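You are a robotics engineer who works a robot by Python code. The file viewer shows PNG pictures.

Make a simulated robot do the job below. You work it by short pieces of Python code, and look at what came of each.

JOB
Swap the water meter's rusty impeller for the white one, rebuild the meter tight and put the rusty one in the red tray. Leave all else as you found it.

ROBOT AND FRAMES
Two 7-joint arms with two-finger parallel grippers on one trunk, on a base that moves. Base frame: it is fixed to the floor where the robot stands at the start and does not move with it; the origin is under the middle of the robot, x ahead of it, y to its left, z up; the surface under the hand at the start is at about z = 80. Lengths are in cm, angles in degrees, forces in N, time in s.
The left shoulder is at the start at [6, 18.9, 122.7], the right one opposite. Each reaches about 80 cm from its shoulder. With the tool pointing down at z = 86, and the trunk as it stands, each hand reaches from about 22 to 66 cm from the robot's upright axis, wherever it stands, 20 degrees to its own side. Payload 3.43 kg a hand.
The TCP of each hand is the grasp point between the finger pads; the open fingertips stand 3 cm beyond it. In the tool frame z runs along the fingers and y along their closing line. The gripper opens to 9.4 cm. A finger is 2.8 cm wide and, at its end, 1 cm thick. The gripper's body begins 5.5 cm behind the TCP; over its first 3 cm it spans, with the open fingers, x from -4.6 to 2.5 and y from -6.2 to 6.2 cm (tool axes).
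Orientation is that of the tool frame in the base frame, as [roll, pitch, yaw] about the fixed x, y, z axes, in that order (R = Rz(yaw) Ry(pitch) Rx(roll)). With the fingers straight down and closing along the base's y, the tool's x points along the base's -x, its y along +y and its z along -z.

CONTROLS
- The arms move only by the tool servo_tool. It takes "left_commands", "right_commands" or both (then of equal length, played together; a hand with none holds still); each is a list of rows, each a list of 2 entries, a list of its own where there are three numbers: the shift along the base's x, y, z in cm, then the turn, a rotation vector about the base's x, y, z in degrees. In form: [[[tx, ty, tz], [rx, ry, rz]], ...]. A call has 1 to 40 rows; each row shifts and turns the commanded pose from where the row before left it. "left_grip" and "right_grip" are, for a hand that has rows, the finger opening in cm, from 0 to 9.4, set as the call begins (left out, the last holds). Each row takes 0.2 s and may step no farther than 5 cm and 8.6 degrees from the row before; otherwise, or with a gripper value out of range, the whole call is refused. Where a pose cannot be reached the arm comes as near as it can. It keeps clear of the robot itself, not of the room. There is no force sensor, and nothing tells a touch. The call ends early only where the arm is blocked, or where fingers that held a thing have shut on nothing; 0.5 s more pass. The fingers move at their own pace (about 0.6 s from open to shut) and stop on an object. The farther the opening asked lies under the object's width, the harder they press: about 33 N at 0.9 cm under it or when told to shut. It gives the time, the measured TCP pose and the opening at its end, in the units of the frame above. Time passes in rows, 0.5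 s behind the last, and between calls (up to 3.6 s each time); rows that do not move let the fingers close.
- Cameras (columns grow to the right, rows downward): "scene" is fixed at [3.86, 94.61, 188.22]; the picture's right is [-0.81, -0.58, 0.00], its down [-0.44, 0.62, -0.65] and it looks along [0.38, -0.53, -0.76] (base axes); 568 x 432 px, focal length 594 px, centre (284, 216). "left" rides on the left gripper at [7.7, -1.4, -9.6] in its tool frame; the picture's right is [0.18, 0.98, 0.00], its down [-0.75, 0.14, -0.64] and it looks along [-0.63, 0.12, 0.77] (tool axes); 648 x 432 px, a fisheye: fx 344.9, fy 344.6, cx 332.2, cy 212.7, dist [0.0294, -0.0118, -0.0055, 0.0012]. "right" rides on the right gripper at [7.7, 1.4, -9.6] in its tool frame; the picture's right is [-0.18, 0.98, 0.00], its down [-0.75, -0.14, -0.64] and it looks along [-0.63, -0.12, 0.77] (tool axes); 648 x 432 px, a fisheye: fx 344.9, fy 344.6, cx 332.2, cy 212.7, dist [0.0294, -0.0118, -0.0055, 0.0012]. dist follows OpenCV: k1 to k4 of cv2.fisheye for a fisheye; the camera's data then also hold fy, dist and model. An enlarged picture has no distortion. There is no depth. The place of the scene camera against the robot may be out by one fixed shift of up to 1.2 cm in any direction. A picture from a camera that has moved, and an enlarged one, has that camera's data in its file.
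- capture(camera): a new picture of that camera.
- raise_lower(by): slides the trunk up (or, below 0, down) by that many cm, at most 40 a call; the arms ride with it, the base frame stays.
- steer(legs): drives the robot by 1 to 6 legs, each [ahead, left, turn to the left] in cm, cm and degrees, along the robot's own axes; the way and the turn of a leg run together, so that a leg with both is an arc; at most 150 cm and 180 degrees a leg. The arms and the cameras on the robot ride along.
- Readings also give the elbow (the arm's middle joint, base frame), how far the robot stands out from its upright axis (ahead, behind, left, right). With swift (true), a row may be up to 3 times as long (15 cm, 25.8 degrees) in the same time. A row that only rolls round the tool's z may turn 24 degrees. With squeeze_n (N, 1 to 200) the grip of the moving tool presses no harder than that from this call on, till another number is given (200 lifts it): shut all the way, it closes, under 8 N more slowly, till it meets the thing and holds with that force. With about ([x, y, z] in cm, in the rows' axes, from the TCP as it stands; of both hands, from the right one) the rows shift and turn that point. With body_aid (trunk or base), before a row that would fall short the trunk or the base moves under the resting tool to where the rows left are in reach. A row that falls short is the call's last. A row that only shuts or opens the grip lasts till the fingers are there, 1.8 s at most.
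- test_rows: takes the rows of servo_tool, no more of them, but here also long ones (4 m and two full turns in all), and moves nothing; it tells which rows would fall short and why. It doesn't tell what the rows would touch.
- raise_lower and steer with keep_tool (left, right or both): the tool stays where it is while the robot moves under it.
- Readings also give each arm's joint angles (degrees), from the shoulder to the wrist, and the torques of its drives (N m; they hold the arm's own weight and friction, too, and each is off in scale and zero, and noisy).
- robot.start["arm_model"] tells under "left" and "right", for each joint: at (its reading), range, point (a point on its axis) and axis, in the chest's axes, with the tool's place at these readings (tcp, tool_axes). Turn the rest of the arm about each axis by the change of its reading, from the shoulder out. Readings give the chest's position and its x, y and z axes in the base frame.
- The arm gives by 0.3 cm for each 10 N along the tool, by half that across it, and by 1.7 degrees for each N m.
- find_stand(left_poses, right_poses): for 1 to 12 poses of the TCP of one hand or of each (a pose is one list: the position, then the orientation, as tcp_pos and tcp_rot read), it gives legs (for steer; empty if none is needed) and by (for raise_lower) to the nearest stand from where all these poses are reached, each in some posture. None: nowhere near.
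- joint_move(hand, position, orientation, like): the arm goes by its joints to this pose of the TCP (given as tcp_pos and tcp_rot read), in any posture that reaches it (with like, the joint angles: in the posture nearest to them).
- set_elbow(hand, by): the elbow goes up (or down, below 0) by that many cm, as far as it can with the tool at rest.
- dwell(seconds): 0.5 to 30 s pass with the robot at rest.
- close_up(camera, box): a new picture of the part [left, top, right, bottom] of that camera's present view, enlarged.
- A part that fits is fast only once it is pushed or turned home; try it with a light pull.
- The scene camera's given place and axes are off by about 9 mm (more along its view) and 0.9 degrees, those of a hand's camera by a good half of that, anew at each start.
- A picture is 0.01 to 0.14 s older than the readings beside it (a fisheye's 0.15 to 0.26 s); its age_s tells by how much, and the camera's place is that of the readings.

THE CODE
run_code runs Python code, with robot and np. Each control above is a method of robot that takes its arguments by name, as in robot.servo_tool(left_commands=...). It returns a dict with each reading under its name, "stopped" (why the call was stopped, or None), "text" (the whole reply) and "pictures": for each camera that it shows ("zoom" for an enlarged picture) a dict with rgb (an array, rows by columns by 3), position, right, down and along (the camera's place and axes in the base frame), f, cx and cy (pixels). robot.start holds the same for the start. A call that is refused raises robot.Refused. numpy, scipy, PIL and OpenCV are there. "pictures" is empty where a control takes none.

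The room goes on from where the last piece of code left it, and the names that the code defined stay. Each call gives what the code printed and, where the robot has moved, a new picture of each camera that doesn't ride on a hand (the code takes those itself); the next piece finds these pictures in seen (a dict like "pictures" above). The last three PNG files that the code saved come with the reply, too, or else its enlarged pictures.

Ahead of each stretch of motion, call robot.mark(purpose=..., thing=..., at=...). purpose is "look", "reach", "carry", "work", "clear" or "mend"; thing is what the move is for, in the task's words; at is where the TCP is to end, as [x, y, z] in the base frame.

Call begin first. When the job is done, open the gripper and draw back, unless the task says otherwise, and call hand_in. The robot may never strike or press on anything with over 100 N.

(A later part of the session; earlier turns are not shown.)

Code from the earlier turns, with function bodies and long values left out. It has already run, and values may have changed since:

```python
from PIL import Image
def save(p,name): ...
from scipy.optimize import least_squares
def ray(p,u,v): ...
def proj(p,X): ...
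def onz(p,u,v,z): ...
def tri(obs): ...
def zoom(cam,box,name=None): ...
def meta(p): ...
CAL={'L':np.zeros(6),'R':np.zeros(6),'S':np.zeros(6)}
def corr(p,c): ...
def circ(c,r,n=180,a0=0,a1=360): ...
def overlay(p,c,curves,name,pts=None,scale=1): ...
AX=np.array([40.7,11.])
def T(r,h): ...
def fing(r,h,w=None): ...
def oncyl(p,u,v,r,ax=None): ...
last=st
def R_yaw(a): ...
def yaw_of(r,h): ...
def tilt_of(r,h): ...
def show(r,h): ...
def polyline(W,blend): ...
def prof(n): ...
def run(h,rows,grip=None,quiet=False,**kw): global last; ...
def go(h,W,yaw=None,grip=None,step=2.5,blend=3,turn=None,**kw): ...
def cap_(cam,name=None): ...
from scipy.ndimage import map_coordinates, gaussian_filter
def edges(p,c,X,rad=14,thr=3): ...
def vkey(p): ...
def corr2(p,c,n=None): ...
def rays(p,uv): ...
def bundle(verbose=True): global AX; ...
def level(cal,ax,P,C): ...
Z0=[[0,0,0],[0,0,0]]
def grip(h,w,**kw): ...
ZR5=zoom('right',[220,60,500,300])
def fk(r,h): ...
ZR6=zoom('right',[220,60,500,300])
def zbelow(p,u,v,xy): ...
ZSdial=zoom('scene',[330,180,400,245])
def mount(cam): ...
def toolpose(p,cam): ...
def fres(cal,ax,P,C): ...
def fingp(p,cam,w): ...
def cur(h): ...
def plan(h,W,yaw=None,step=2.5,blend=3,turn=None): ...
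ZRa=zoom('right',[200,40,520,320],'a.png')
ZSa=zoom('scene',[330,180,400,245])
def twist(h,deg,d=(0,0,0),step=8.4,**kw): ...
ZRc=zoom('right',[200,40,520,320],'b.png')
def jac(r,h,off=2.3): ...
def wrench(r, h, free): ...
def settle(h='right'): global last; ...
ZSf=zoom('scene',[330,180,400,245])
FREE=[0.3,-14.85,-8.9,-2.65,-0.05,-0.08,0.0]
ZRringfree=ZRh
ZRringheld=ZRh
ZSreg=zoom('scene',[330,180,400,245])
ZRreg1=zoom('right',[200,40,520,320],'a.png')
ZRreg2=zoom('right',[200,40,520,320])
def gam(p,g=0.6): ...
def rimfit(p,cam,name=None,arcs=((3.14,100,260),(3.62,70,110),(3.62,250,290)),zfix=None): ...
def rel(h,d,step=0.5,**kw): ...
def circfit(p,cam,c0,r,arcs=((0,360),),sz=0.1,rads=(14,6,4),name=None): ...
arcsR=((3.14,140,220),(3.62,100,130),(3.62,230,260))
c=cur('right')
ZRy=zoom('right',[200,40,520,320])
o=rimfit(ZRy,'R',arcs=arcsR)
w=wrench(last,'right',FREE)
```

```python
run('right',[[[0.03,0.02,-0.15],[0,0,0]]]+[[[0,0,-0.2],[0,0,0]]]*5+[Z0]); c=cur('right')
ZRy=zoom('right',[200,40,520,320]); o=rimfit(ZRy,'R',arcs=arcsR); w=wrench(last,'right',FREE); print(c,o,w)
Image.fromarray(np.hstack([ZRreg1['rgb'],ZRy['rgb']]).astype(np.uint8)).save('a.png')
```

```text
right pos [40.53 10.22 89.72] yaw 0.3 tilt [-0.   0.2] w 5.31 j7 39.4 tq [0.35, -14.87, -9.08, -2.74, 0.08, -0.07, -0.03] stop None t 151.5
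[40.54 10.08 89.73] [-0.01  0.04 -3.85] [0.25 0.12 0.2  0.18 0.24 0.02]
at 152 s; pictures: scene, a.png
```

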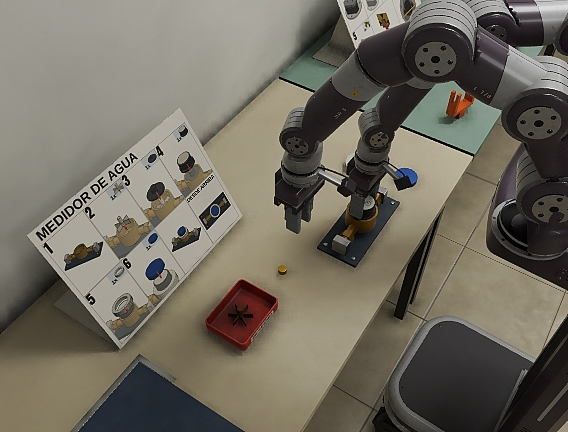

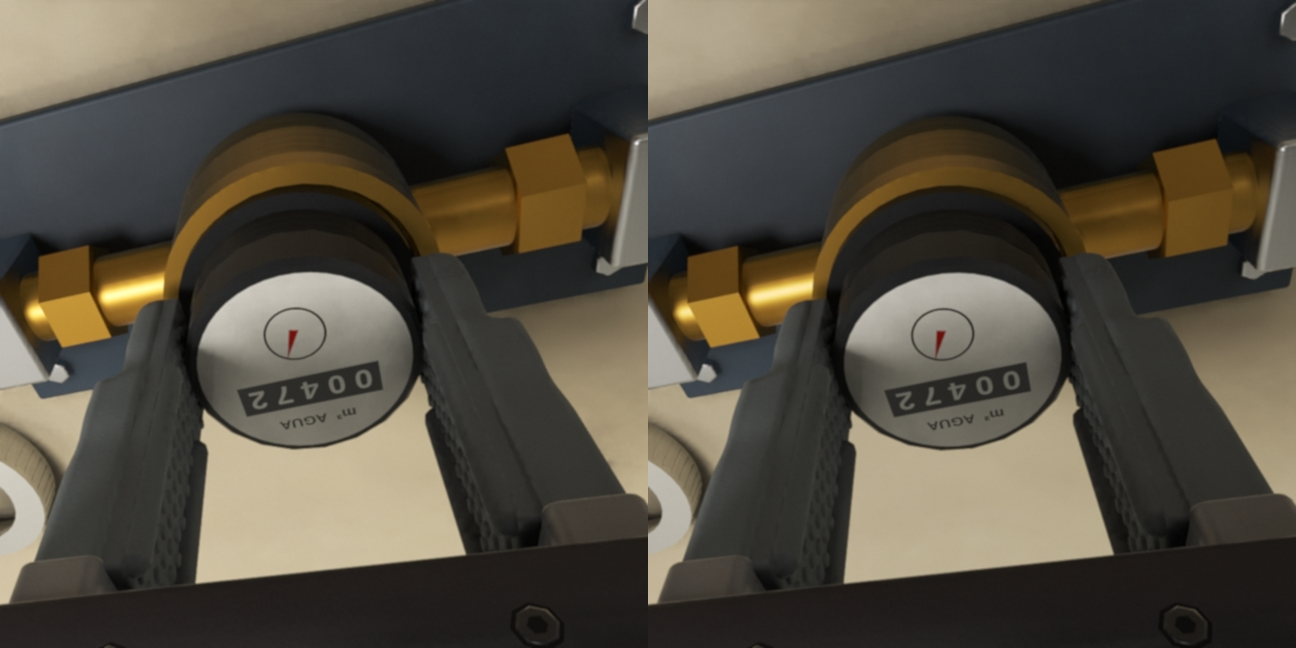

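```python
robot.mark(purpose='work',thing='press the register home',at=[40.54,10.08,89.6])
rel('right',[0,0,-0.28],step=0.3); print(cur('right'),wrench(last,'right',FREE))
robot.mark(purpose='clear',thing='register',at=[40.54,10.08,89.8])
run('right',[[[0,0,0.3],[0,0,0]],Z0],9.4); c=cur('right')
robot.mark(purpose='reach',thing='screw ring on the table',at=[50.1,-6.96,83.25])
if last['right_width']>6.5:
    rows=plan('right',[[*c[:2],95],[50.12,-6.96,94],[50.12,-6.96,86]],blend=3.5,step=2.2)
    n=len(rows); i0=2; f=np.diff(prof(n-i0)); print(n,f.max()*90)
    for r_,df in zip(rows[i0:],f): r_[1]=[0,0,float(89.7*df)]
    run('right',rows+[Z0])
ZSx=zoom('scene',[330,180,400,245]); Image.fromarray(np.hstack([gam(ZSreg)['rgb'],gam(ZSx)['rgb']]).astype(np.uint8)).save('a.png')
ZRx=zoom('right',[200,40,520,320]); c=cur('right'); o=circfit(ZRx,'R',[50.12,-6.96,81.8],2.72,name='b.png'); print(c,o,c+o)
print('ref',circfit(ZRringheld,'R',toolpose(ZRringheld,'R')[0]+[0,0,-1.5],2.72,name='c.png'))
```

```text
right pos [40.59  9.93 89.68] yaw 0.4 tilt [0.1 0.1] w 5.31 j7 39.6 tq [0.6, -12.39, -8.25, -2.72, -0.15, -0.07, 0.01] stop None t 152.0
[40.53  9.97 89.76] [ 2.81  1.48 -4.99 -0.49  0.48 -0.01]
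right pos [40.52  9.96 89.54] yaw 0.3 tilt [-0.3  0.3] w 9.38 j7 38.8 tq [0.4, -14.91, -8.93, -2.63, 0.05, -0.09, -0.02] stop None t 152.6
16 7.5000000000000036
right pos [50.03 -7.02 86.1 ] yaw 90.0 tilt [-0.3 -0. ] w 9.38 j7 -75.3 tq [0.49, -15.31, -8.75, -2.63, 0.01, -0.07, 0.03] stop None t 156.2
[50.04 -6.98 86.1 ] [ 0.08  0.1  -4.52] [50.12 -6.88 81.58]
ref [-0.07  0.02 -1.45]
at 156 s; pictures: scene, a.png, b.png, c.png
```

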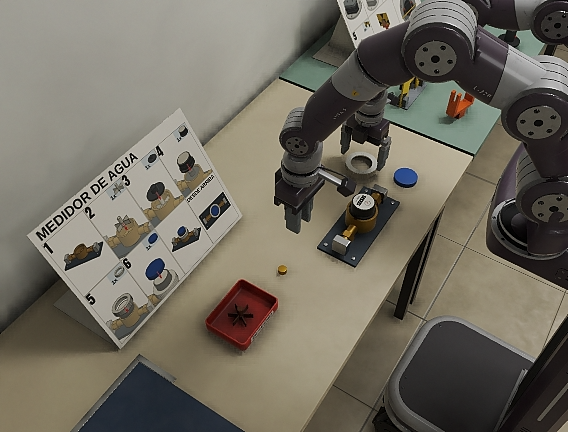

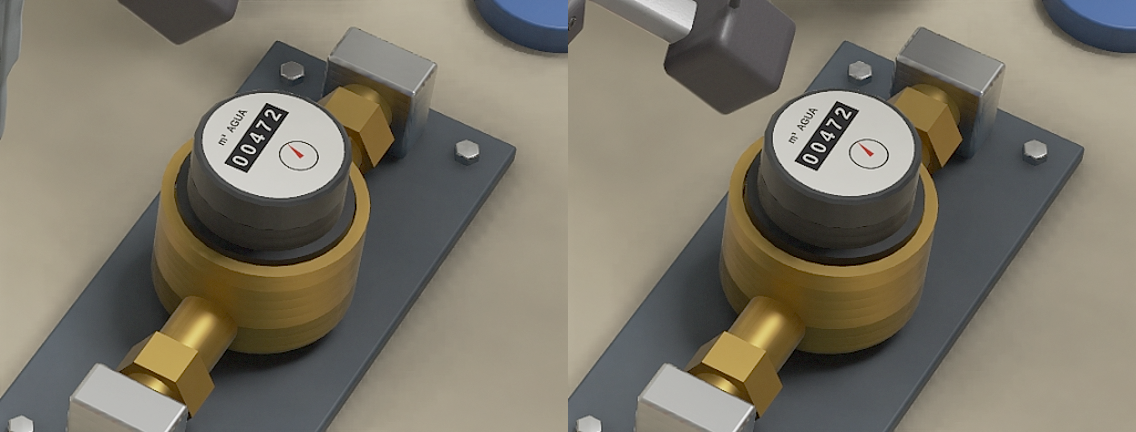

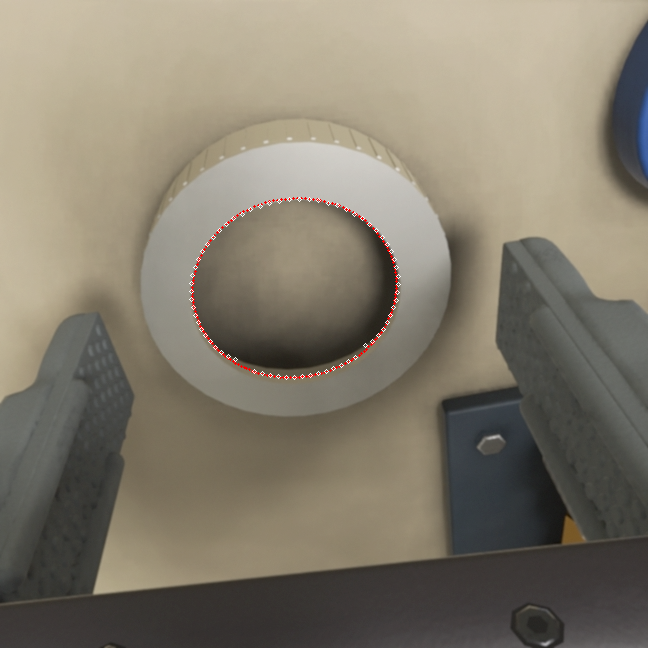

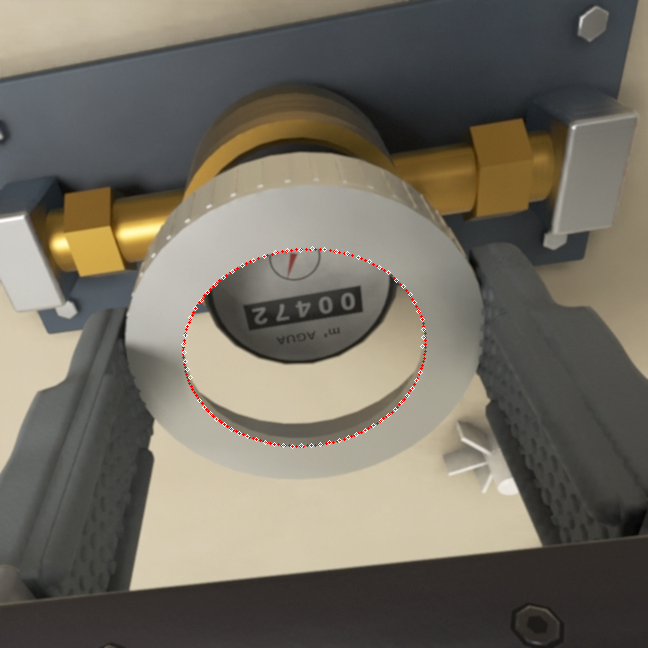

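```python
go('right',[[50.12,-6.88,83.25]],yaw=90,step=0.9); print(cur('right'))
grip('right',0,squeeze_n=200); c=cur('right')
robot.mark(purpose='carry',thing='screw ring onto the meter',at=[40.54,10.06,88.5])
go('right',[[*c[:2],95.5],[40.54,10.04,95.5],[40.54,10.04,92.6]],yaw=90,blend=3.5,step=2.2)
c=settle()
ZRy=zoom('right',[200,40,520,320]); g=circfit(ZRy,'R',toolpose(ZRy,'R')[0]+[0,0,-1.5],2.72,arcs=((-20,200),)); print('ring in hand',g)
overlay(gam(ZRy,.8),CAL['R'],[circ([*AX,88.72],2.4),circ([*AX,85.85],3.62),circ(toolpose(ZRy,'R')[0]+g,2.72)],'a.png')
save(gam(zoom('left',[20,0,160,80]),.8),'b.png')
```

```text
right pos [50.13 -7.03 83.2 ] yaw 89.8 tilt [-0.2  0.1] w 9.38 j7 -75.2 tq [0.32, -15.59, -8.66, -2.57, -0.06, -0.08, 0.02] stop None t 157.7
[50.17 -6.98 83.21]
right pos [50.13 -7.   83.2 ] yaw 89.8 tilt [-0.  -0.3] w 8.03 j7 -74.2 tq [0.39, -15.61, -9.09, -2.81, -0.08, -0.14, 0.03] stop None t 158.7
right pos [40.81  9.97 92.62] yaw 89.9 tilt [0.1 0.4] w 8.03 j7 -50.5 tq [0.36, -15.35, -9.81, -3.08, -0.09, 0.03, 0.04] stop None t 162.6
right pos [40.75 10.01 92.49] yaw 89.9 tilt [0.  0.4] w 8.03 j7 -50.5 tq [0.3, -15.45, -9.77, -3.19, -0.04, -0.01, 0.02] stop None t 163.1
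  cur [40.74 10.05 92.56]
ring in hand [-0.   -0.05 -1.42]
at 163 s; pictures: scene, a.png, b.png
```

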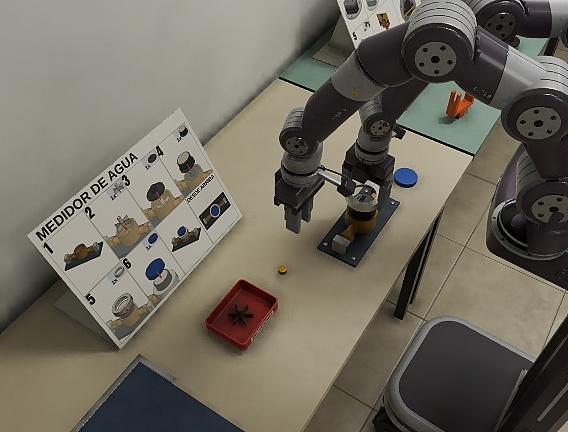

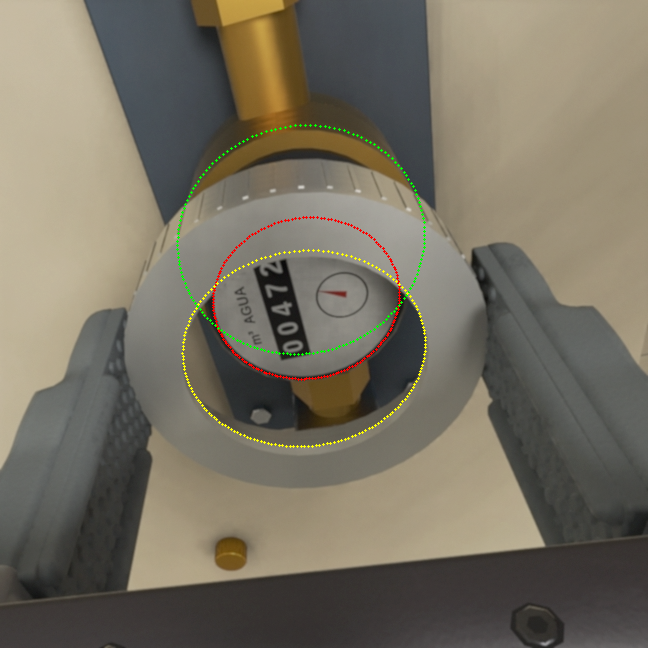

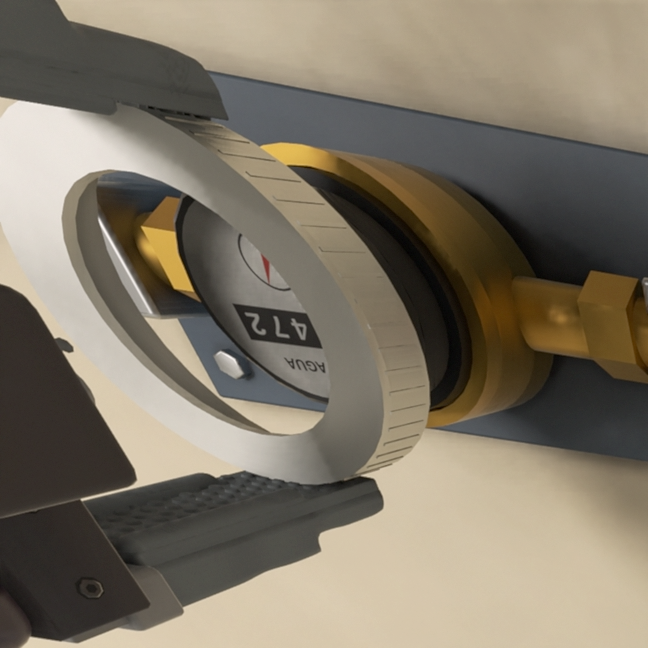

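```python
t=toolpose(ZRy,'R')[0]
g=circfit(ZRy,'R',t+[0,0.1,-1.4],4.05,arcs=((20,160),(215,325)),rads=(6,4,3),name='b.png'); print('outer',g)
print('ref outer',circfit(ZRringheld,'R',toolpose(ZRringheld,'R')[0]+[-.07,0,-1.45],4.05,arcs=((-70,70),(125,235)),rads=(6,4,3)))
g2=circfit(ZRy,'R',t+g,2.72,rads=(4,3)); print('inner',g2)
d=circfit(ZRy,'R',[AX[0],AX[1]-.1,88.75],2.4,arcs=((0,180),),rads=(4,3),sz=.03); print('dial',d)
o=rimfit(ZRy,'R',arcs=((3.14,250,300),(3.62,215,250),(3.62,300,330))); print('rim',o)
for p in (ZRc,ZRringfree): print('ref dial',circfit(p,'R',[*AX,88.75],2.4),'ring',circfit(p,'R',toolpose(p,'R')[0]+[0,0,-1.45],4.05,rads=(8,4,3)))
save(gam(zoom('right',[260,100,450,290]),.8),'a.png')
```

```text
outer [-0.    0.06 -1.28]
ref outer [ 0.05  0.01 -1.63]
inner [-0.01 -0.06 -1.11]
dial [-0.19  0.02 -3.97]
rim [-0.17  0.15 -6.76]
ref dial [ 0.03 -0.01  0.58] ring [-0.01  0.09 -1.46]
ref dial [-0.02 -0.02 -0.13] ring [ 0.05  0.01 -1.61]
at 163 s; pictures: b.png, a.png
```

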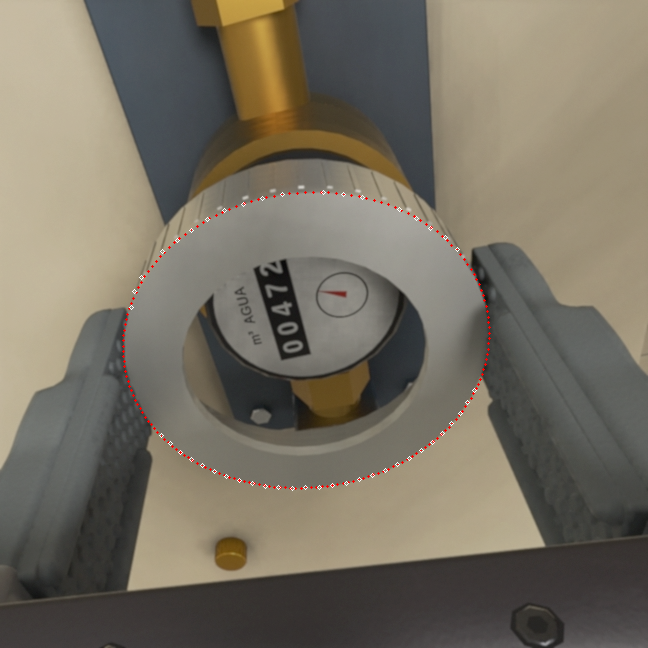

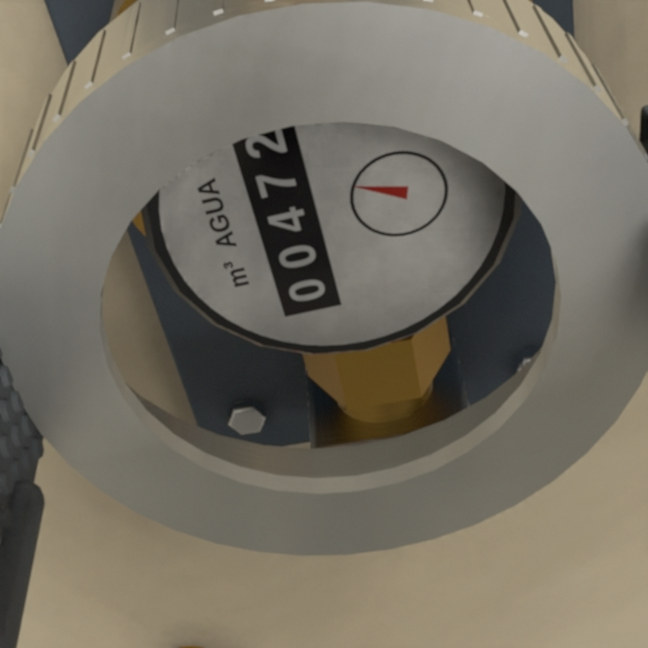

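```python
run('right',[[[-0.08,0.03,-0.2],[-0.3,0,0]],[[-0.07,0.02,-0.4],[0,0,0]]]+[[[0,0,-0.4],[0,0,0]]]*3+[[[0,0,-0.25],[0,0,0]]]*3+[Z0]); c=cur('right')
def ringcheck(name='a.png'):
    p=zoom('right',[200,40,520,320]); t=toolpose(p,'R')[0]
    g=circfit(p,'R',t+[0,0,-1.35],4.05,rads=(8,4,3)); d=circfit(p,'R',[*AX,88.75],2.4,name=name)
    print('cur',cur('right'),'ring',g,'dial',d,'dial above ring %.2f'%(d[2]-g[2]),'wrench',wrench(last,'right',FREE)); return p
ZRy=ringcheck()
print('tight ref',circfit(ZRa,'R',[*AX,88.75],2.4)-circfit(ZRa,'R',toolpose(ZRa,'R')[0]+[0,0,-1.45],4.05,rads=(8,4,3)))
```

```text
right pos [40.43 10.16 90.11] yaw 89.9 tilt [0.  0.4] w 8.03 j7 -50.2 tq [0.17, -14.62, -9.91, -3.4, 0.01, 0.02, 0.01] stop None t 165.0
cur [40.44 10.19 90.09] ring [-0.01  0.07 -1.28] dial [ 0.08 -0.05 -1.63] dial above ring -0.35 wrench [ 1.89  2.    0.49 -0.42  0.55 -0.01]
tight ref [ 0.04 -0.16  2.08]
at 165 s; pictures: scene, a.png
```

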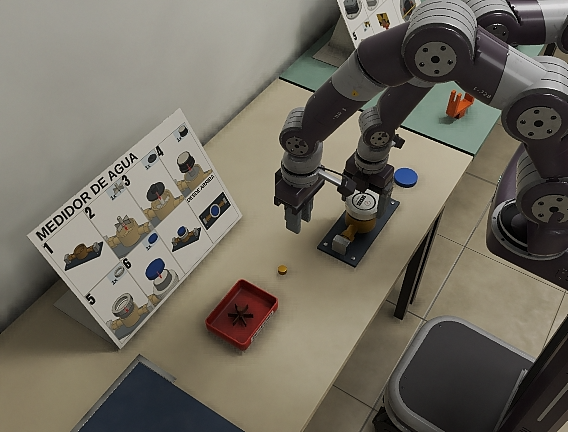

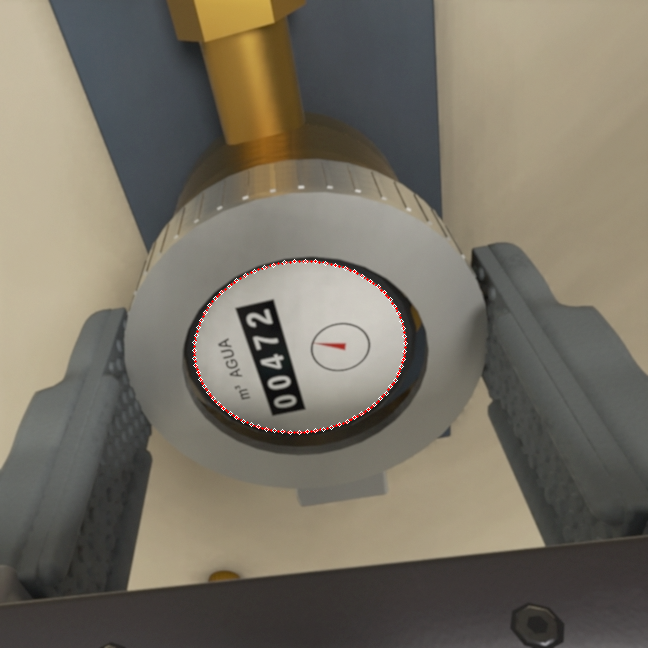

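```python
run('right',[[[0.05,-0.01,-0.1],[0,0,0]]]+[[[0,0,-0.22],[0,0,0]]]*3+[Z0]); ZRy=ringcheck()
if wrench(last,'right',FREE)[2]>-4:
    run('right',[[[0,0,-0.2],[0,0,0]]]*6+[Z0]); ZRy=ringcheck()
ZSx=zoom('scene',[330,180,400,245],'b.png')
```

```text
right pos [40.49 10.02 89.17] yaw 89.9 tilt [0.  0.4] w 8.03 j7 -50.3 tq [0.26, -15.73, -9.52, -2.94, -0.02, -0.08, 0.02] stop None t 166.0
cur [40.47 10.07 89.22] ring [-0.01  0.07 -1.29] dial [-0.04 -0.01 -0.83] dial above ring 0.46 wrench [-0.15  0.05  1.98  0.01 -0.01 -0.02]
right pos [40.44 10.09 88.15] yaw 89.9 tilt [-0.1 -0.2] w 8.02 j7 -49.5 tq [-0.1, -14.21, -8.64, -2.97, 0.16, -0.29, -0.08] stop None t 167.6
cur [40.48 10.11 88.23] ring [-0.01  0.08 -1.35] dial [-0.03  0.06  0.33] dial above ring 1.68 wrench [ 0.81  1.78 -2.42  0.14  0.36  0.06]
at 168 s; pictures: scene, a.png, b.png
```

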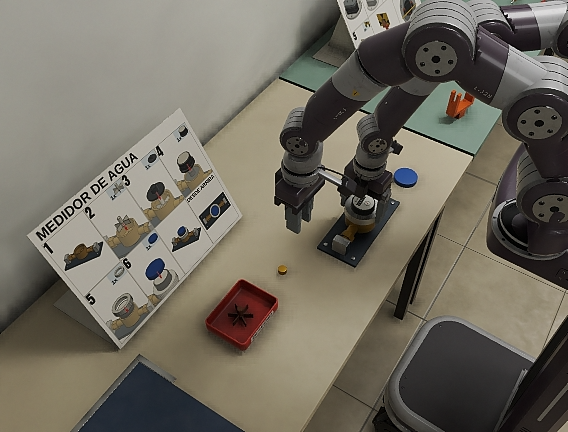

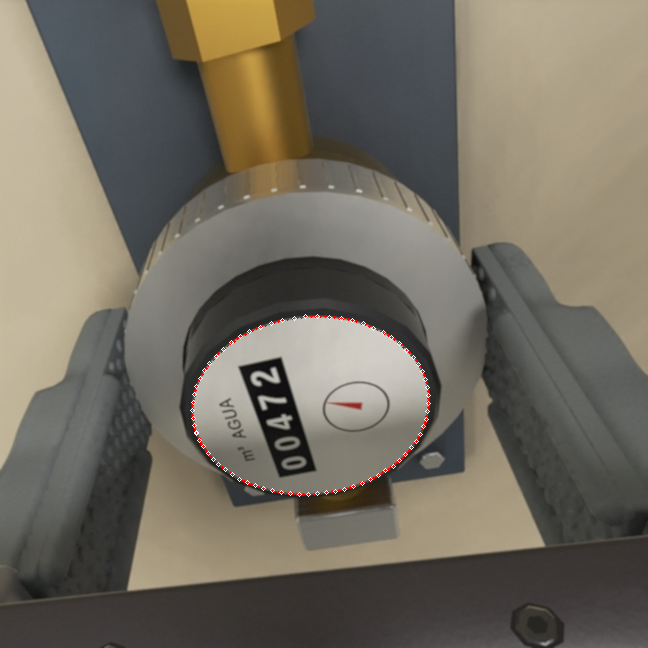

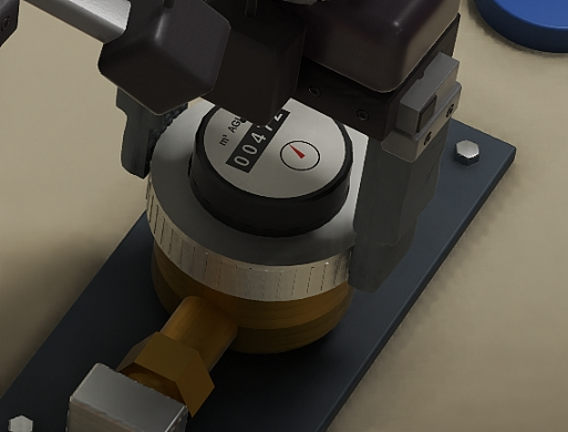

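```python
robot.mark(purpose='work',thing='screw the ring tight',at=[40.52,10.1,87.9])
def ringz(p,arcs=((125,195),)):
    q=corr(p,CAL['S']); out=[]
    for zz,r in((86.45,4.06),(84.85,4.06)):
        best=[]
        im=gaussian_filter(np.asarray(p['rgb'],float),(.7,.7,0)); zs=np.arange(-.4,.9,.02)
        for dz in zs:
            g=0
            for a,b in arcs:
                u1=proj(q,circ([*AX,zz+dz-.05],r,40,a,b));u2=proj(q,circ([*AX,zz+dz+.05],r,40,a,b))
                g+=np.mean(np.linalg.norm(np.stack([map_coordinates(im[...,k],u1.T[::-1],order=1)-map_coordinates(im[...,k],u2.T[::-1],order=1) for k in range(3)],1),axis=1))
            best.append(g)
        out.append(round(float(zs[np.argmax(best)]),2))
    return out
A1=((80,150),)
print('tight',ringz(ZSdial,A1),ringz(ZSa,A1),'325 out',ringz(ZSf,A1),'now',ringz(ZSx,A1))
twist('right',-212,(0.03,0,-0.25),step=8.5)
ZRy=ringcheck(); ZSx=zoom('scene',[330,180,400,245],'b.png'); print(ringz(ZSx,A1))
```

```text
tight [0.08, -0.18] [0.1, -0.18] 325 out [0.22, -0.04] now [0.54, 0.28]
right pos [40.57 10.29 88.12] yaw -122.1 tilt [0.05 0.08] w 8.02 j7 162.1 tq [1.37, -11.32, -7.09, -1.99, -0.42, -0.03, -0.01] stop None t 173.4
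cur [40.55 10.22 88.15] ring [-0.05 -0.08 -1.35] dial [-0.06 -0.05  0.41] dial above ring 1.76 wrench [ 3.08 -0.64 -7.45 -0.43  0.24  0.02]
[0.46, 0.2]
at 173 s; pictures: scene, a.png, b.png
```

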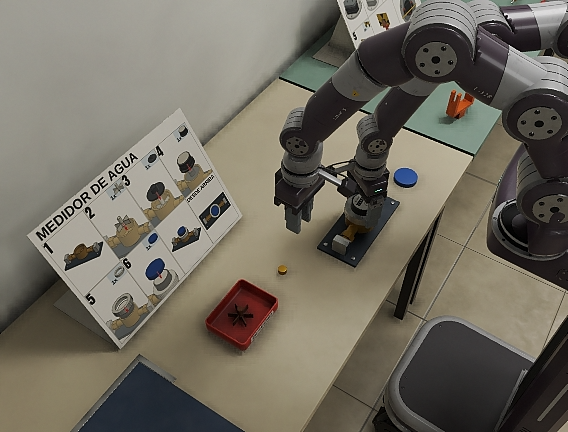

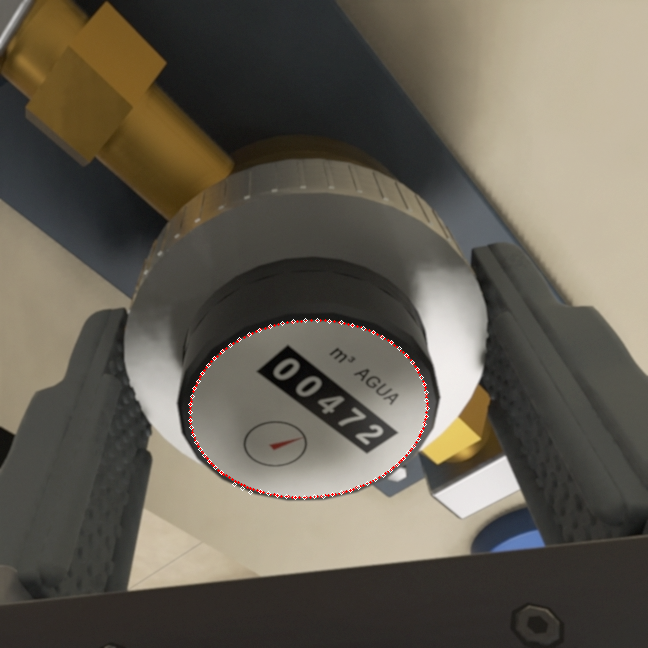

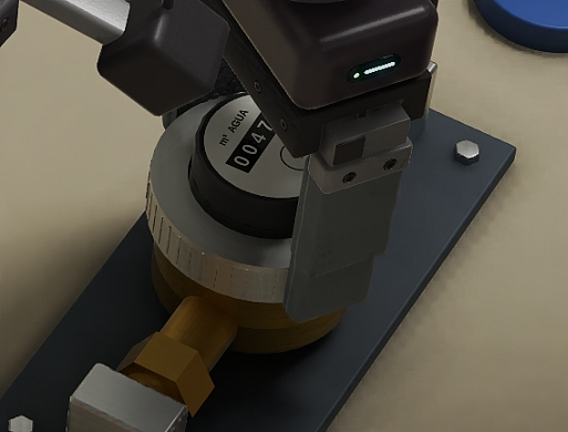

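```python
def rewind():
    c=cur('right')
    run('right',[[[0,0,0.12],[0,0,0]],Z0,Z0],9.4,quiet=True)
    assert last['right_width']>9.1
    twist('right',325,step=20); c=cur('right'); print('open at',c)
    d=np.clip(0.7*(np.array([40.54,10.12])-c[:2]),-.2,.2)
    run('right',[[[float(d[0]),float(d[1]),0],[0,0,0]],Z0,Z0],0)
    print(cur('right'),wrench(last,'right',FREE))
rewind()
twist('right',-325,(0,0,-0.24),step=8.58)
ZRy=ringcheck(); ZSx=zoom('scene',[330,180,400,245],'b.png'); z=ringz(ZSx,A1); print(z)
if abs(last['right_joint torques'][6])<0.3 and 0.0<z[1]<0.13:
    rewind()
    twist('right',-325,(0,0,-0.24),step=8.58)
    ZRy=ringcheck(); ZSx=zoom('scene',[330,180,400,245],'b.png'); print(ringz(ZSx,A1))
```

```text
right pos [40.55 10.03 87.96] yaw -156.7 tilt [-0.13  0.05] w 9.35 j7 -163.5 tq [0.15, -14.18, -9.4, -3.1, -0.09, 0.03, 0.05] stop None t 178.6
open at [40.52 10.03 87.98]
right pos [40.5  10.18 88.08] yaw -157.0 tilt [-0.22  0.01] w 8.03 j7 -163.2 tq [-0.07, -13.87, -8.72, -3.01, -0.09, -0.17, 0.08] stop None t 179.5
[40.5  10.09 88.03] [ 1.23  2.16 -2.59 -0.54  0.09 -0.06]
right pos [40.49 10.05 87.73] yaw -122.0 tilt [-0.08  0.05] w 8.03 j7 161.9 tq [0.1, -12.65, -8.11, -3.26, 0.01, -0.95, -0.02] stop None t 187.9
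cur [40.52 10.04 87.78] ring [-0.02 -0.03 -1.19] dial [-0.03  0.02  0.71] dial above ring 1.91 wrench [ 3.01  3.08 -8.22 -0.02  0.11  0.02]
[0.32, 0.06]
right pos [40.51 10.01 87.58] yaw -156.9 tilt [-0.33 -0.25] w 9.42 j7 -163.2 tq [-0.23, -14.9, -9.36, -3.04, 0.01, 0.06, 0.03] stop None t 192.9
open at [40.49 10.01 87.63]
right pos [40.5  10.05 87.59] yaw -156.8 tilt [-0.09 -0.04] w 8.08 j7 -163.0 tq [-1.62, -14.88, -9.59, -3.25, 0.44, -0.13, -0.07] stop None t 193.8
[40.47 10.06 87.7 ] [-1.21  4.46  0.07 -0.09  0.42  0.06]
right pos [40.56 10.26 87.48] yaw -121.2 tilt [ 0. -0.] w 8.08 j7 161.3 tq [-0.17, -13.09, -8.75, -3.47, -0.07, -0.63, 0.04] stop None t 202.1
cur [40.58 10.15 87.6 ] ring [ 0.01 -0.   -1.02] dial [-0.04  0.06  1.11] dial above ring 2.14 wrench [ 2.89  3.76 -5.93 -0.53  0.18 -0.03]
[0.18, -0.08]
at 202 s; pictures: scene, a.png, b.png
```

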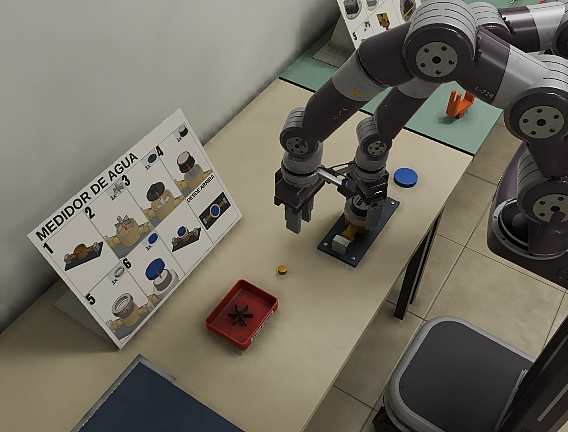

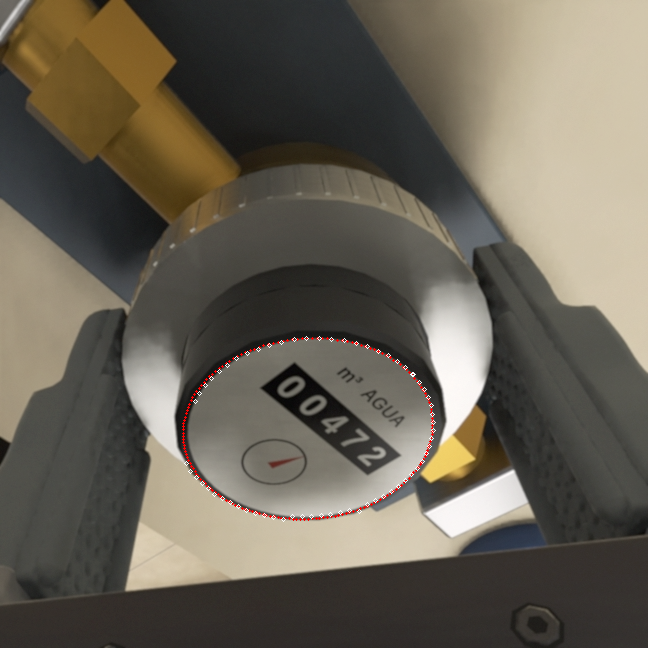

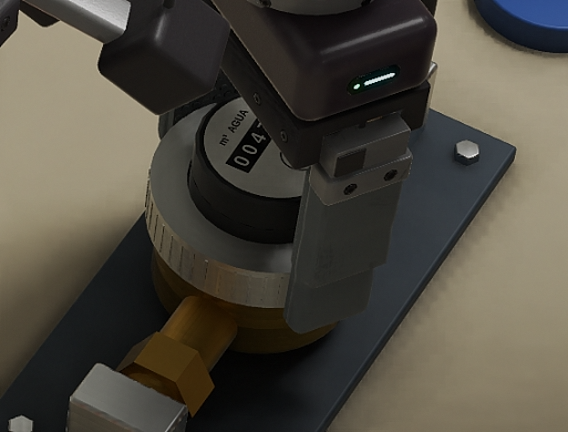

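```python
run('right',[[[0,0,0.4],[0,0,0]],Z0,Z0],9.4,quiet=True); assert last['right_width']>9.1
twist('right',310,step=20); c=cur('right'); print('open at',c)
d=np.clip(0.5*(np.array([40.52,10.08])-c[:2]),-.15,.15)
run('right',[[[float(d[0]),float(d[1]),0],[0,0,0]],Z0,Z0],0); print(cur('right'),wrench(last,'right',FREE))
ZRk0=zoom('right',[200,40,520,320])
twist('right',-195,(0,0,-0.12),step=8.5); tot=195
while abs(last['right_joint torques'][6])<0.5 and tot<270:
    run('right',[[[0,0,0],[0,0,-4]]]*2); tot+=8
print(tot)
ZRy=ringcheck(); ZSx=zoom('scene',[330,180,400,245],'b.png'); print(ringz(ZSx,A1))
Image.fromarray(np.hstack([ZRk0['rgb'],ZRy['rgb']]).astype(np.uint8)).save('a.png')
```

```text
right pos [40.43 10.18 87.79] yaw -171.3 tilt [0.18 0.13] w 9.42 j7 -148.4 tq [0.27, -14.99, -8.92, -2.69, -0.02, -0.12, 0.05] stop None t 206.7
open at [40.52 10.2  87.82]
right pos [40.35 10.2  87.75] yaw -171.5 tilt [ 0.01 -0.1 ] w 7.92 j7 -148.1 tq [0.12, -15.4, -10.18, -4.03, -0.09, -0.65, 0.01] stop None t 207.7
[40.43 10.13 87.8 ] [ 2.67  2.72 -0.81 -0.3   0.12 -0.  ]
right pos [40.65 10.16 87.55] yaw -6.4 tilt [-0.19  0.12] w 7.92 j7 46.1 tq [0.06, -13.29, -8.28, -2.4, 0.1, 0.12, 0.07] stop None t 213.0
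right pos [40.65 10.14 87.55] yaw -14.2 tilt [-0.07  0.12] w 7.92 j7 53.9 tq [0.14, -13.26, -8.42, -2.58, 0.52, 0.27, 0.26] stop None t 213.6
right pos [40.64 10.13 87.55] yaw -22.2 tilt [-0.05  0.13] w 7.92 j7 61.8 tq [0.03, -12.63, -7.65, -2.5, 0.22, -0.32, 0.44] stop None t 214.4
right pos [40.64 10.13 87.54] yaw -28.6 tilt [0.05 0.09] w 7.92 j7 68.4 tq [0.67, -13.93, -8.14, -2.61, 1.4, -0.39, 1.19] stop None t 215.1
219
cur [40.57 10.06 87.67] ring [-0.03  0.02 -1.25] dial [-0.16  0.1   1.06] dial above ring 2.31 wrench [-0.62  2.03 -3.48  0.34  0.13 -1.2 ]
[0.08, -0.18]
at 215 s; pictures: scene, b.png, a.png
```

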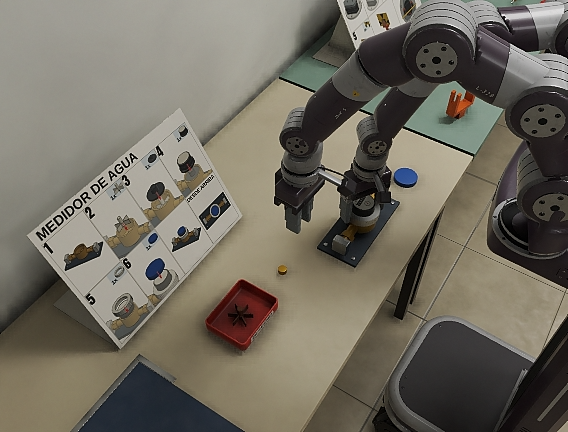

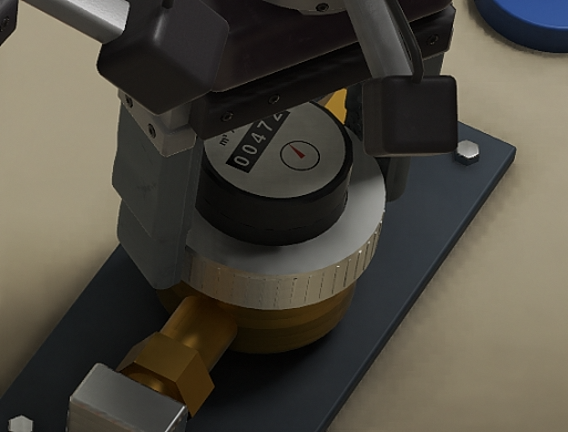

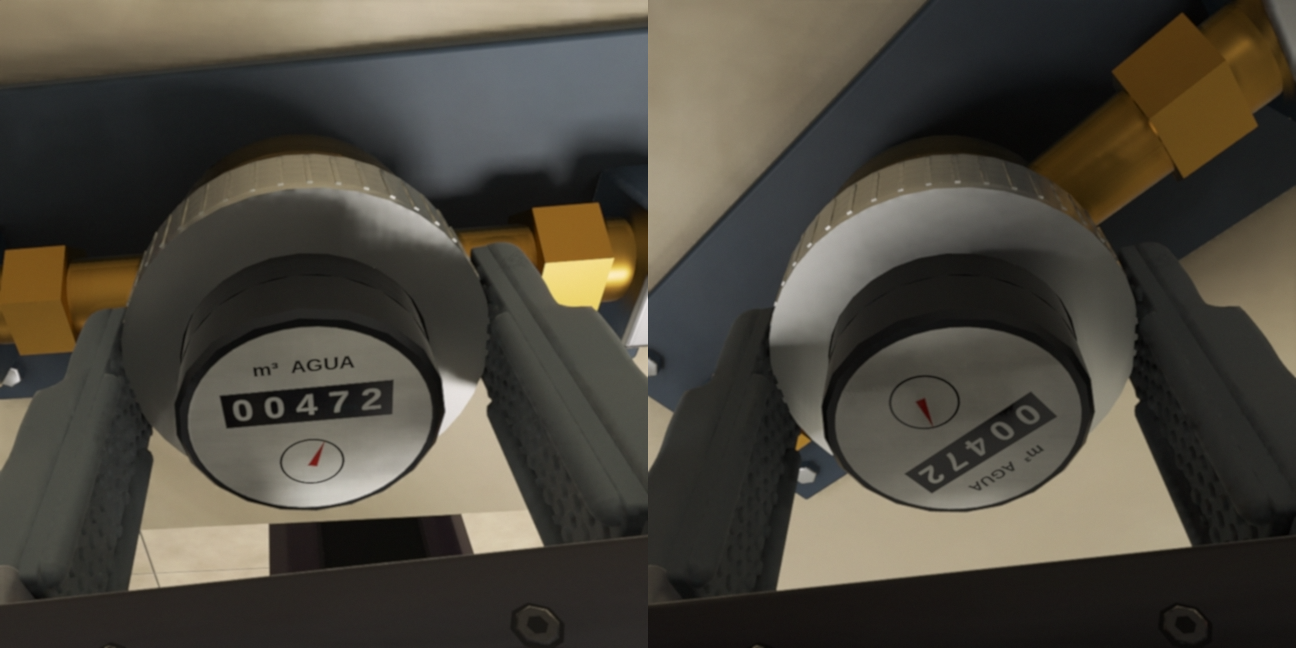

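```python
run('right',[[[0,0,0],[0,0,-1.5]]]*2+[Z0])
ZRy2=ringcheck(); ZSx=zoom('scene',[330,180,400,245],'b.png'); print(ringz(ZSx,A1))
Image.fromarray(np.hstack([ZRy['rgb'],ZRy2['rgb']]).astype(np.uint8)).save('a.png')
```

```text
right pos [40.5  10.2  87.77] yaw -31.3 tilt [-0.05 -0.09] w 8.04 j7 71.6 tq [1.35, -13.4, -7.85, -2.52, 1.26, -0.48, 1.22] stop None t 215.7
cur [40.52 10.14 87.74] ring [ 0.05 -0.03 -1.24] dial [-0.07  0.06  1.07] dial above ring 2.30 wrench [ 0.53  1.09 -4.94  0.33  0.09 -1.23]
[0.08, -0.18]
at 216 s; pictures: scene, b.png, a.png
```

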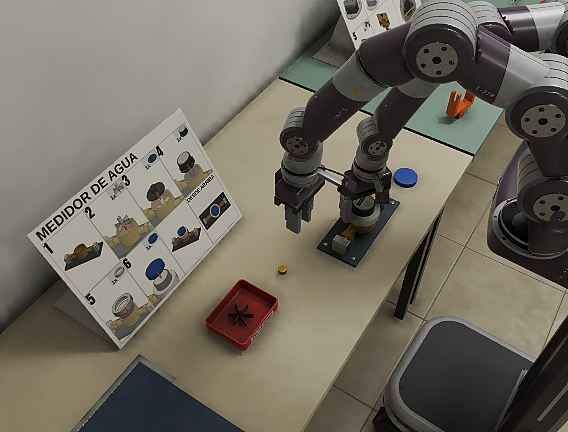

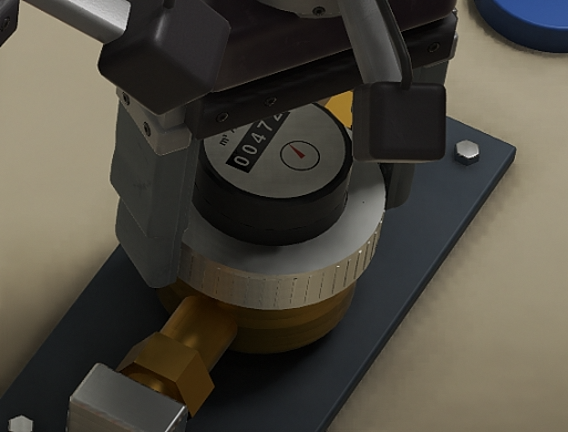

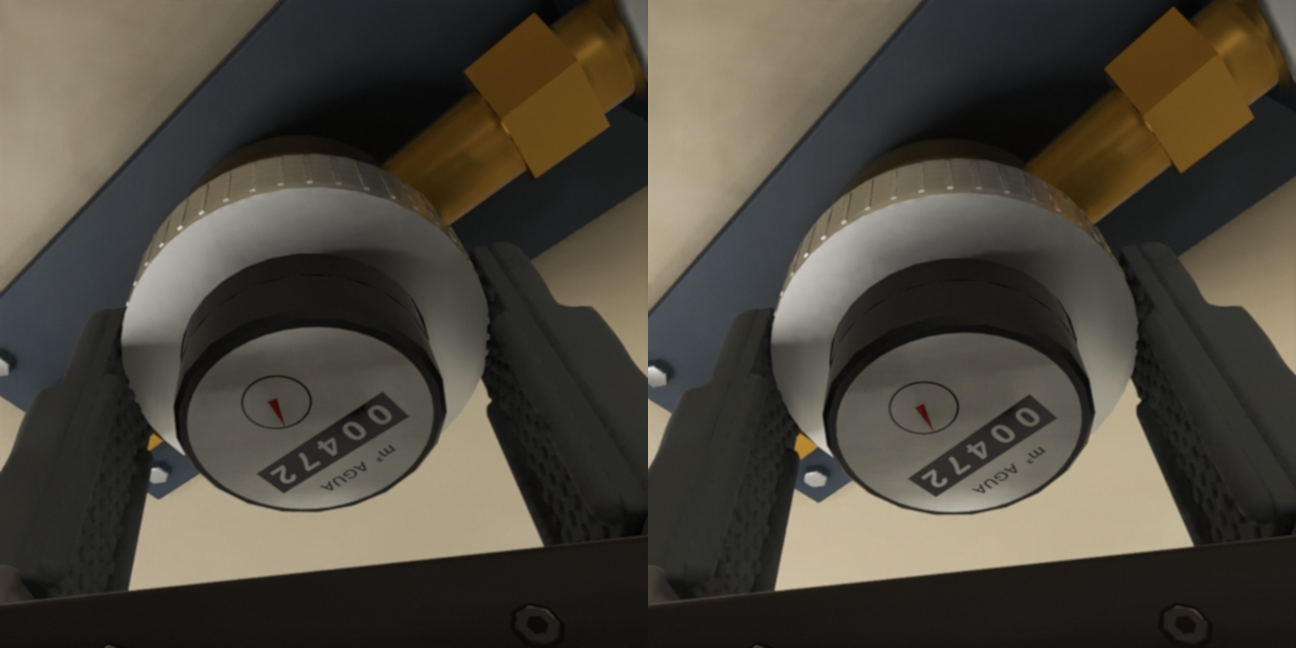

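```python
run('right',[[[0,0,0.25],[0,0,0.5]]]*2+[Z0]); w=wrench(last,'right',FREE); print(cur('right'),w,ringz(zoom('scene',[330,180,400,245]),A1))
robot.mark(purpose='clear',thing='screw ring',at=[40.54,10.1,88])
grip('right',9.4); c=cur('right'); assert last['right_width']>9.1
robot.mark(purpose='reach',thing='blue cap on the table',at=[38.9,-10.0,83.3])
go('right',[[*c[:2],95],[38.9,-10.0,94],[38.9,-10.0,86]],yaw=0,blend=3,step=2.2)
ZSx=zoom('scene',[330,180,400,245]); Image.fromarray(np.hstack([ZSdial['rgb'],ZSx['rgb']]).astype(np.uint8)).save('a.png'); print(ringz(ZSx,A1))
ZRx=zoom('right',[220,60,500,300]); c=cur('right'); o=circfit(ZRx,'R',[38.9,-10.0,81.3],2.92,arcs=((-95,95),),name='b.png',sz=.04); print(c,o,c+o)
print('ref',circfit(ZR6,'R',toolpose(ZR6,'R')[0]+[0,0,-1.45],2.92,arcs=((-60,60),),sz=.04))
```

```text
right pos [40.5  10.2  87.77] yaw -31.3 tilt [-0.05 -0.09] w 8.02 j7 71.7 tq [0.87, -18.72, -12.1, -4.57, 0.92, -0.38, 0.8] stop None t 216.4
[40.53 10.16 87.76] [ 1.    1.68  7.6   0.19  0.32 -0.81] [0.08, -0.18]
right pos [40.6  10.29 87.98] yaw -32.8 tilt [-0.05 -0.08] w 9.4 j7 73.1 tq [0.45, -14.29, -9.19, -2.91, -0.03, 0.06, 0.05] stop None t 217.2
right pos [ 38.91 -10.05  86.  ] yaw 0.0 tilt [-0.2 -0.2] w 9.4 j7 14.9 tq [0.46, -12.45, -7.07, -0.92, -0.08, -0.07, 0.04] stop None t 221.1
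[0.08, -0.18]
[ 38.88 -10.17  85.96] [-0.05  0.19 -4.8 ] [38.83 -9.98 81.16]
ref [ 0.03  0.01 -1.45]
at 221 s; pictures: scene, a.png, b.png
```

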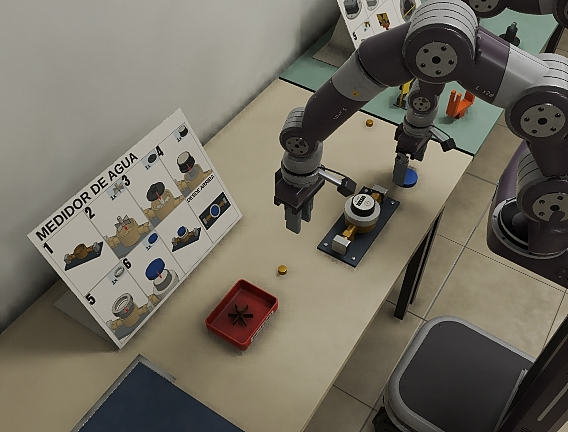

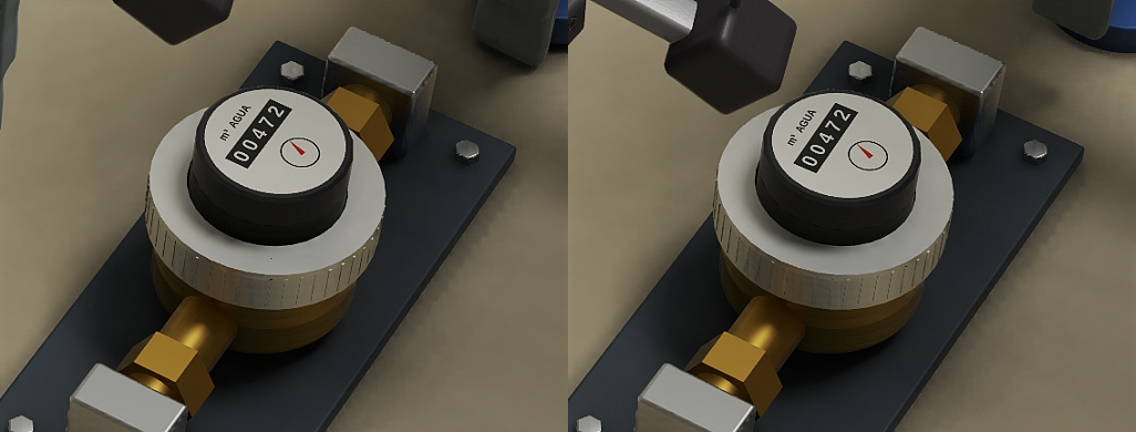

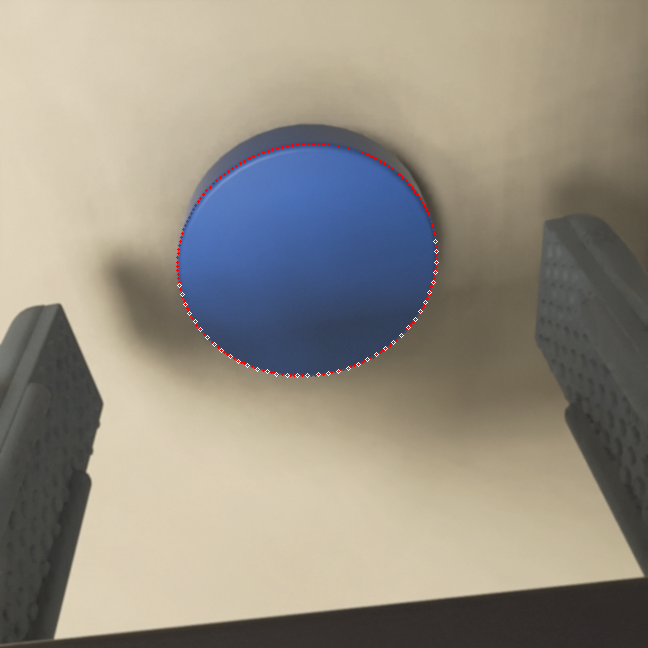

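```python
q=corr(ZSx,CAL['S'])
for p in(ZSdial,ZSx):
    uv=np.array(edges(p,CAL['S'],circ([*AX,88.65],2.4,60),rad=5)); q=corr(p,CAL['S']); X=np.array([onz(q,*u,88.65) for u in uv])
    print(least_squares(lambda c:(np.linalg.norm(X[:,:2]-c[:2],axis=1)-c[2])/.03,[*AX,2.4],loss='cauchy').x)
go('right',[[38.84,-10.02,83.22]],yaw=0,grip=7.5,step=0.9); print(cur('right'))
grip('right',0,squeeze_n=30); c=cur('right'); print(c)
robot.mark(purpose='carry',thing='blue cap onto the register',at=[40.52,10.13,90.7])
go('right',[[*c[:2],95.5],[40.52,10.1,95.5],[40.52,10.1,93.2]],yaw=0,blend=3.5,step=2.2)
c=settle()
ZRy=zoom('right',[220,60,500,300]); t=toolpose(ZRy,'R')[0]
def capcheck(p,name=None,dz=-1.9):
    t=toolpose(p,'R')[0]
    g=circfit(p,'R',t+[0,0,dz],2.92,arcs=((-65,65),),sz=.06); k=circfit(p,'R',[*AX,86.45],4.05,arcs=((95,265),),sz=.05,rads=(10,4,3))
    print('cap',g,'ring',k,'diff',k-g)
    if name: overlay(gam(p,.8),CAL['R'],[circ(t+g,2.92),circ(t+g-[0,0,1.15],2.97,60,120,240),circ(t+k,4.05)],name)
capcheck(ZR5,'b.png',-1.45);capcheck(ZR6,None,-1.45);capcheck(ZRy,'a.png',-2.0)
save(gam(zoom('left',[20,0,160,80]),.8),'c.png')
```

```text
[40.59  9.92  2.4 ]
[40.51 10.08  2.4 ]
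right pos [38.89 -9.98 83.33] yaw -0.0 tilt [0.  0.2] w 7.49 j7 13.2 tq [0.23, -12.49, -6.89, -0.93, -0.01, -0.08, 0.01] stop None t 222.6
[38.88 -9.99 83.3 ]
right pos [38.87 -9.99 83.33] yaw -0.0 tilt [-0.1  0.1] w 5.86 j7 13.6 tq [0.3, -12.04, -6.74, -1.0, 0.0, 0.0, -0.01] stop None t 223.6
[ 38.87 -10.02  83.3 ]
right pos [40.62 10.05 93.15] yaw 0.0 tilt [0.1 0.1] w 5.86 j7 40.1 tq [0.41, -14.51, -9.4, -2.92, -0.06, 0.02, 0.01] stop None t 227.6
right pos [40.64 10.08 93.16] yaw 0.0 tilt [0.1 0.1] w 5.86 j7 40.1 tq [0.37, -14.31, -9.38, -3.0, -0.02, -0.07, 0.01] stop None t 228.1
  cur [40.54 10.13 93.2 ]
cap [ 0.04  0.02 -1.46] ring [ 0.07  0.18 -3.88] diff [ 0.03  0.16 -2.42]
cap [ 0.03  0.01 -1.45] ring [-0.    0.16 -5.08] diff [-0.04  0.15 -3.62]
cap [ 0.09  0.01 -1.99] ring [ 0.01 -0.05 -6.76] diff [-0.08 -0.05 -4.78]
at 228 s; pictures: scene, b.png, a.png, c.png
```

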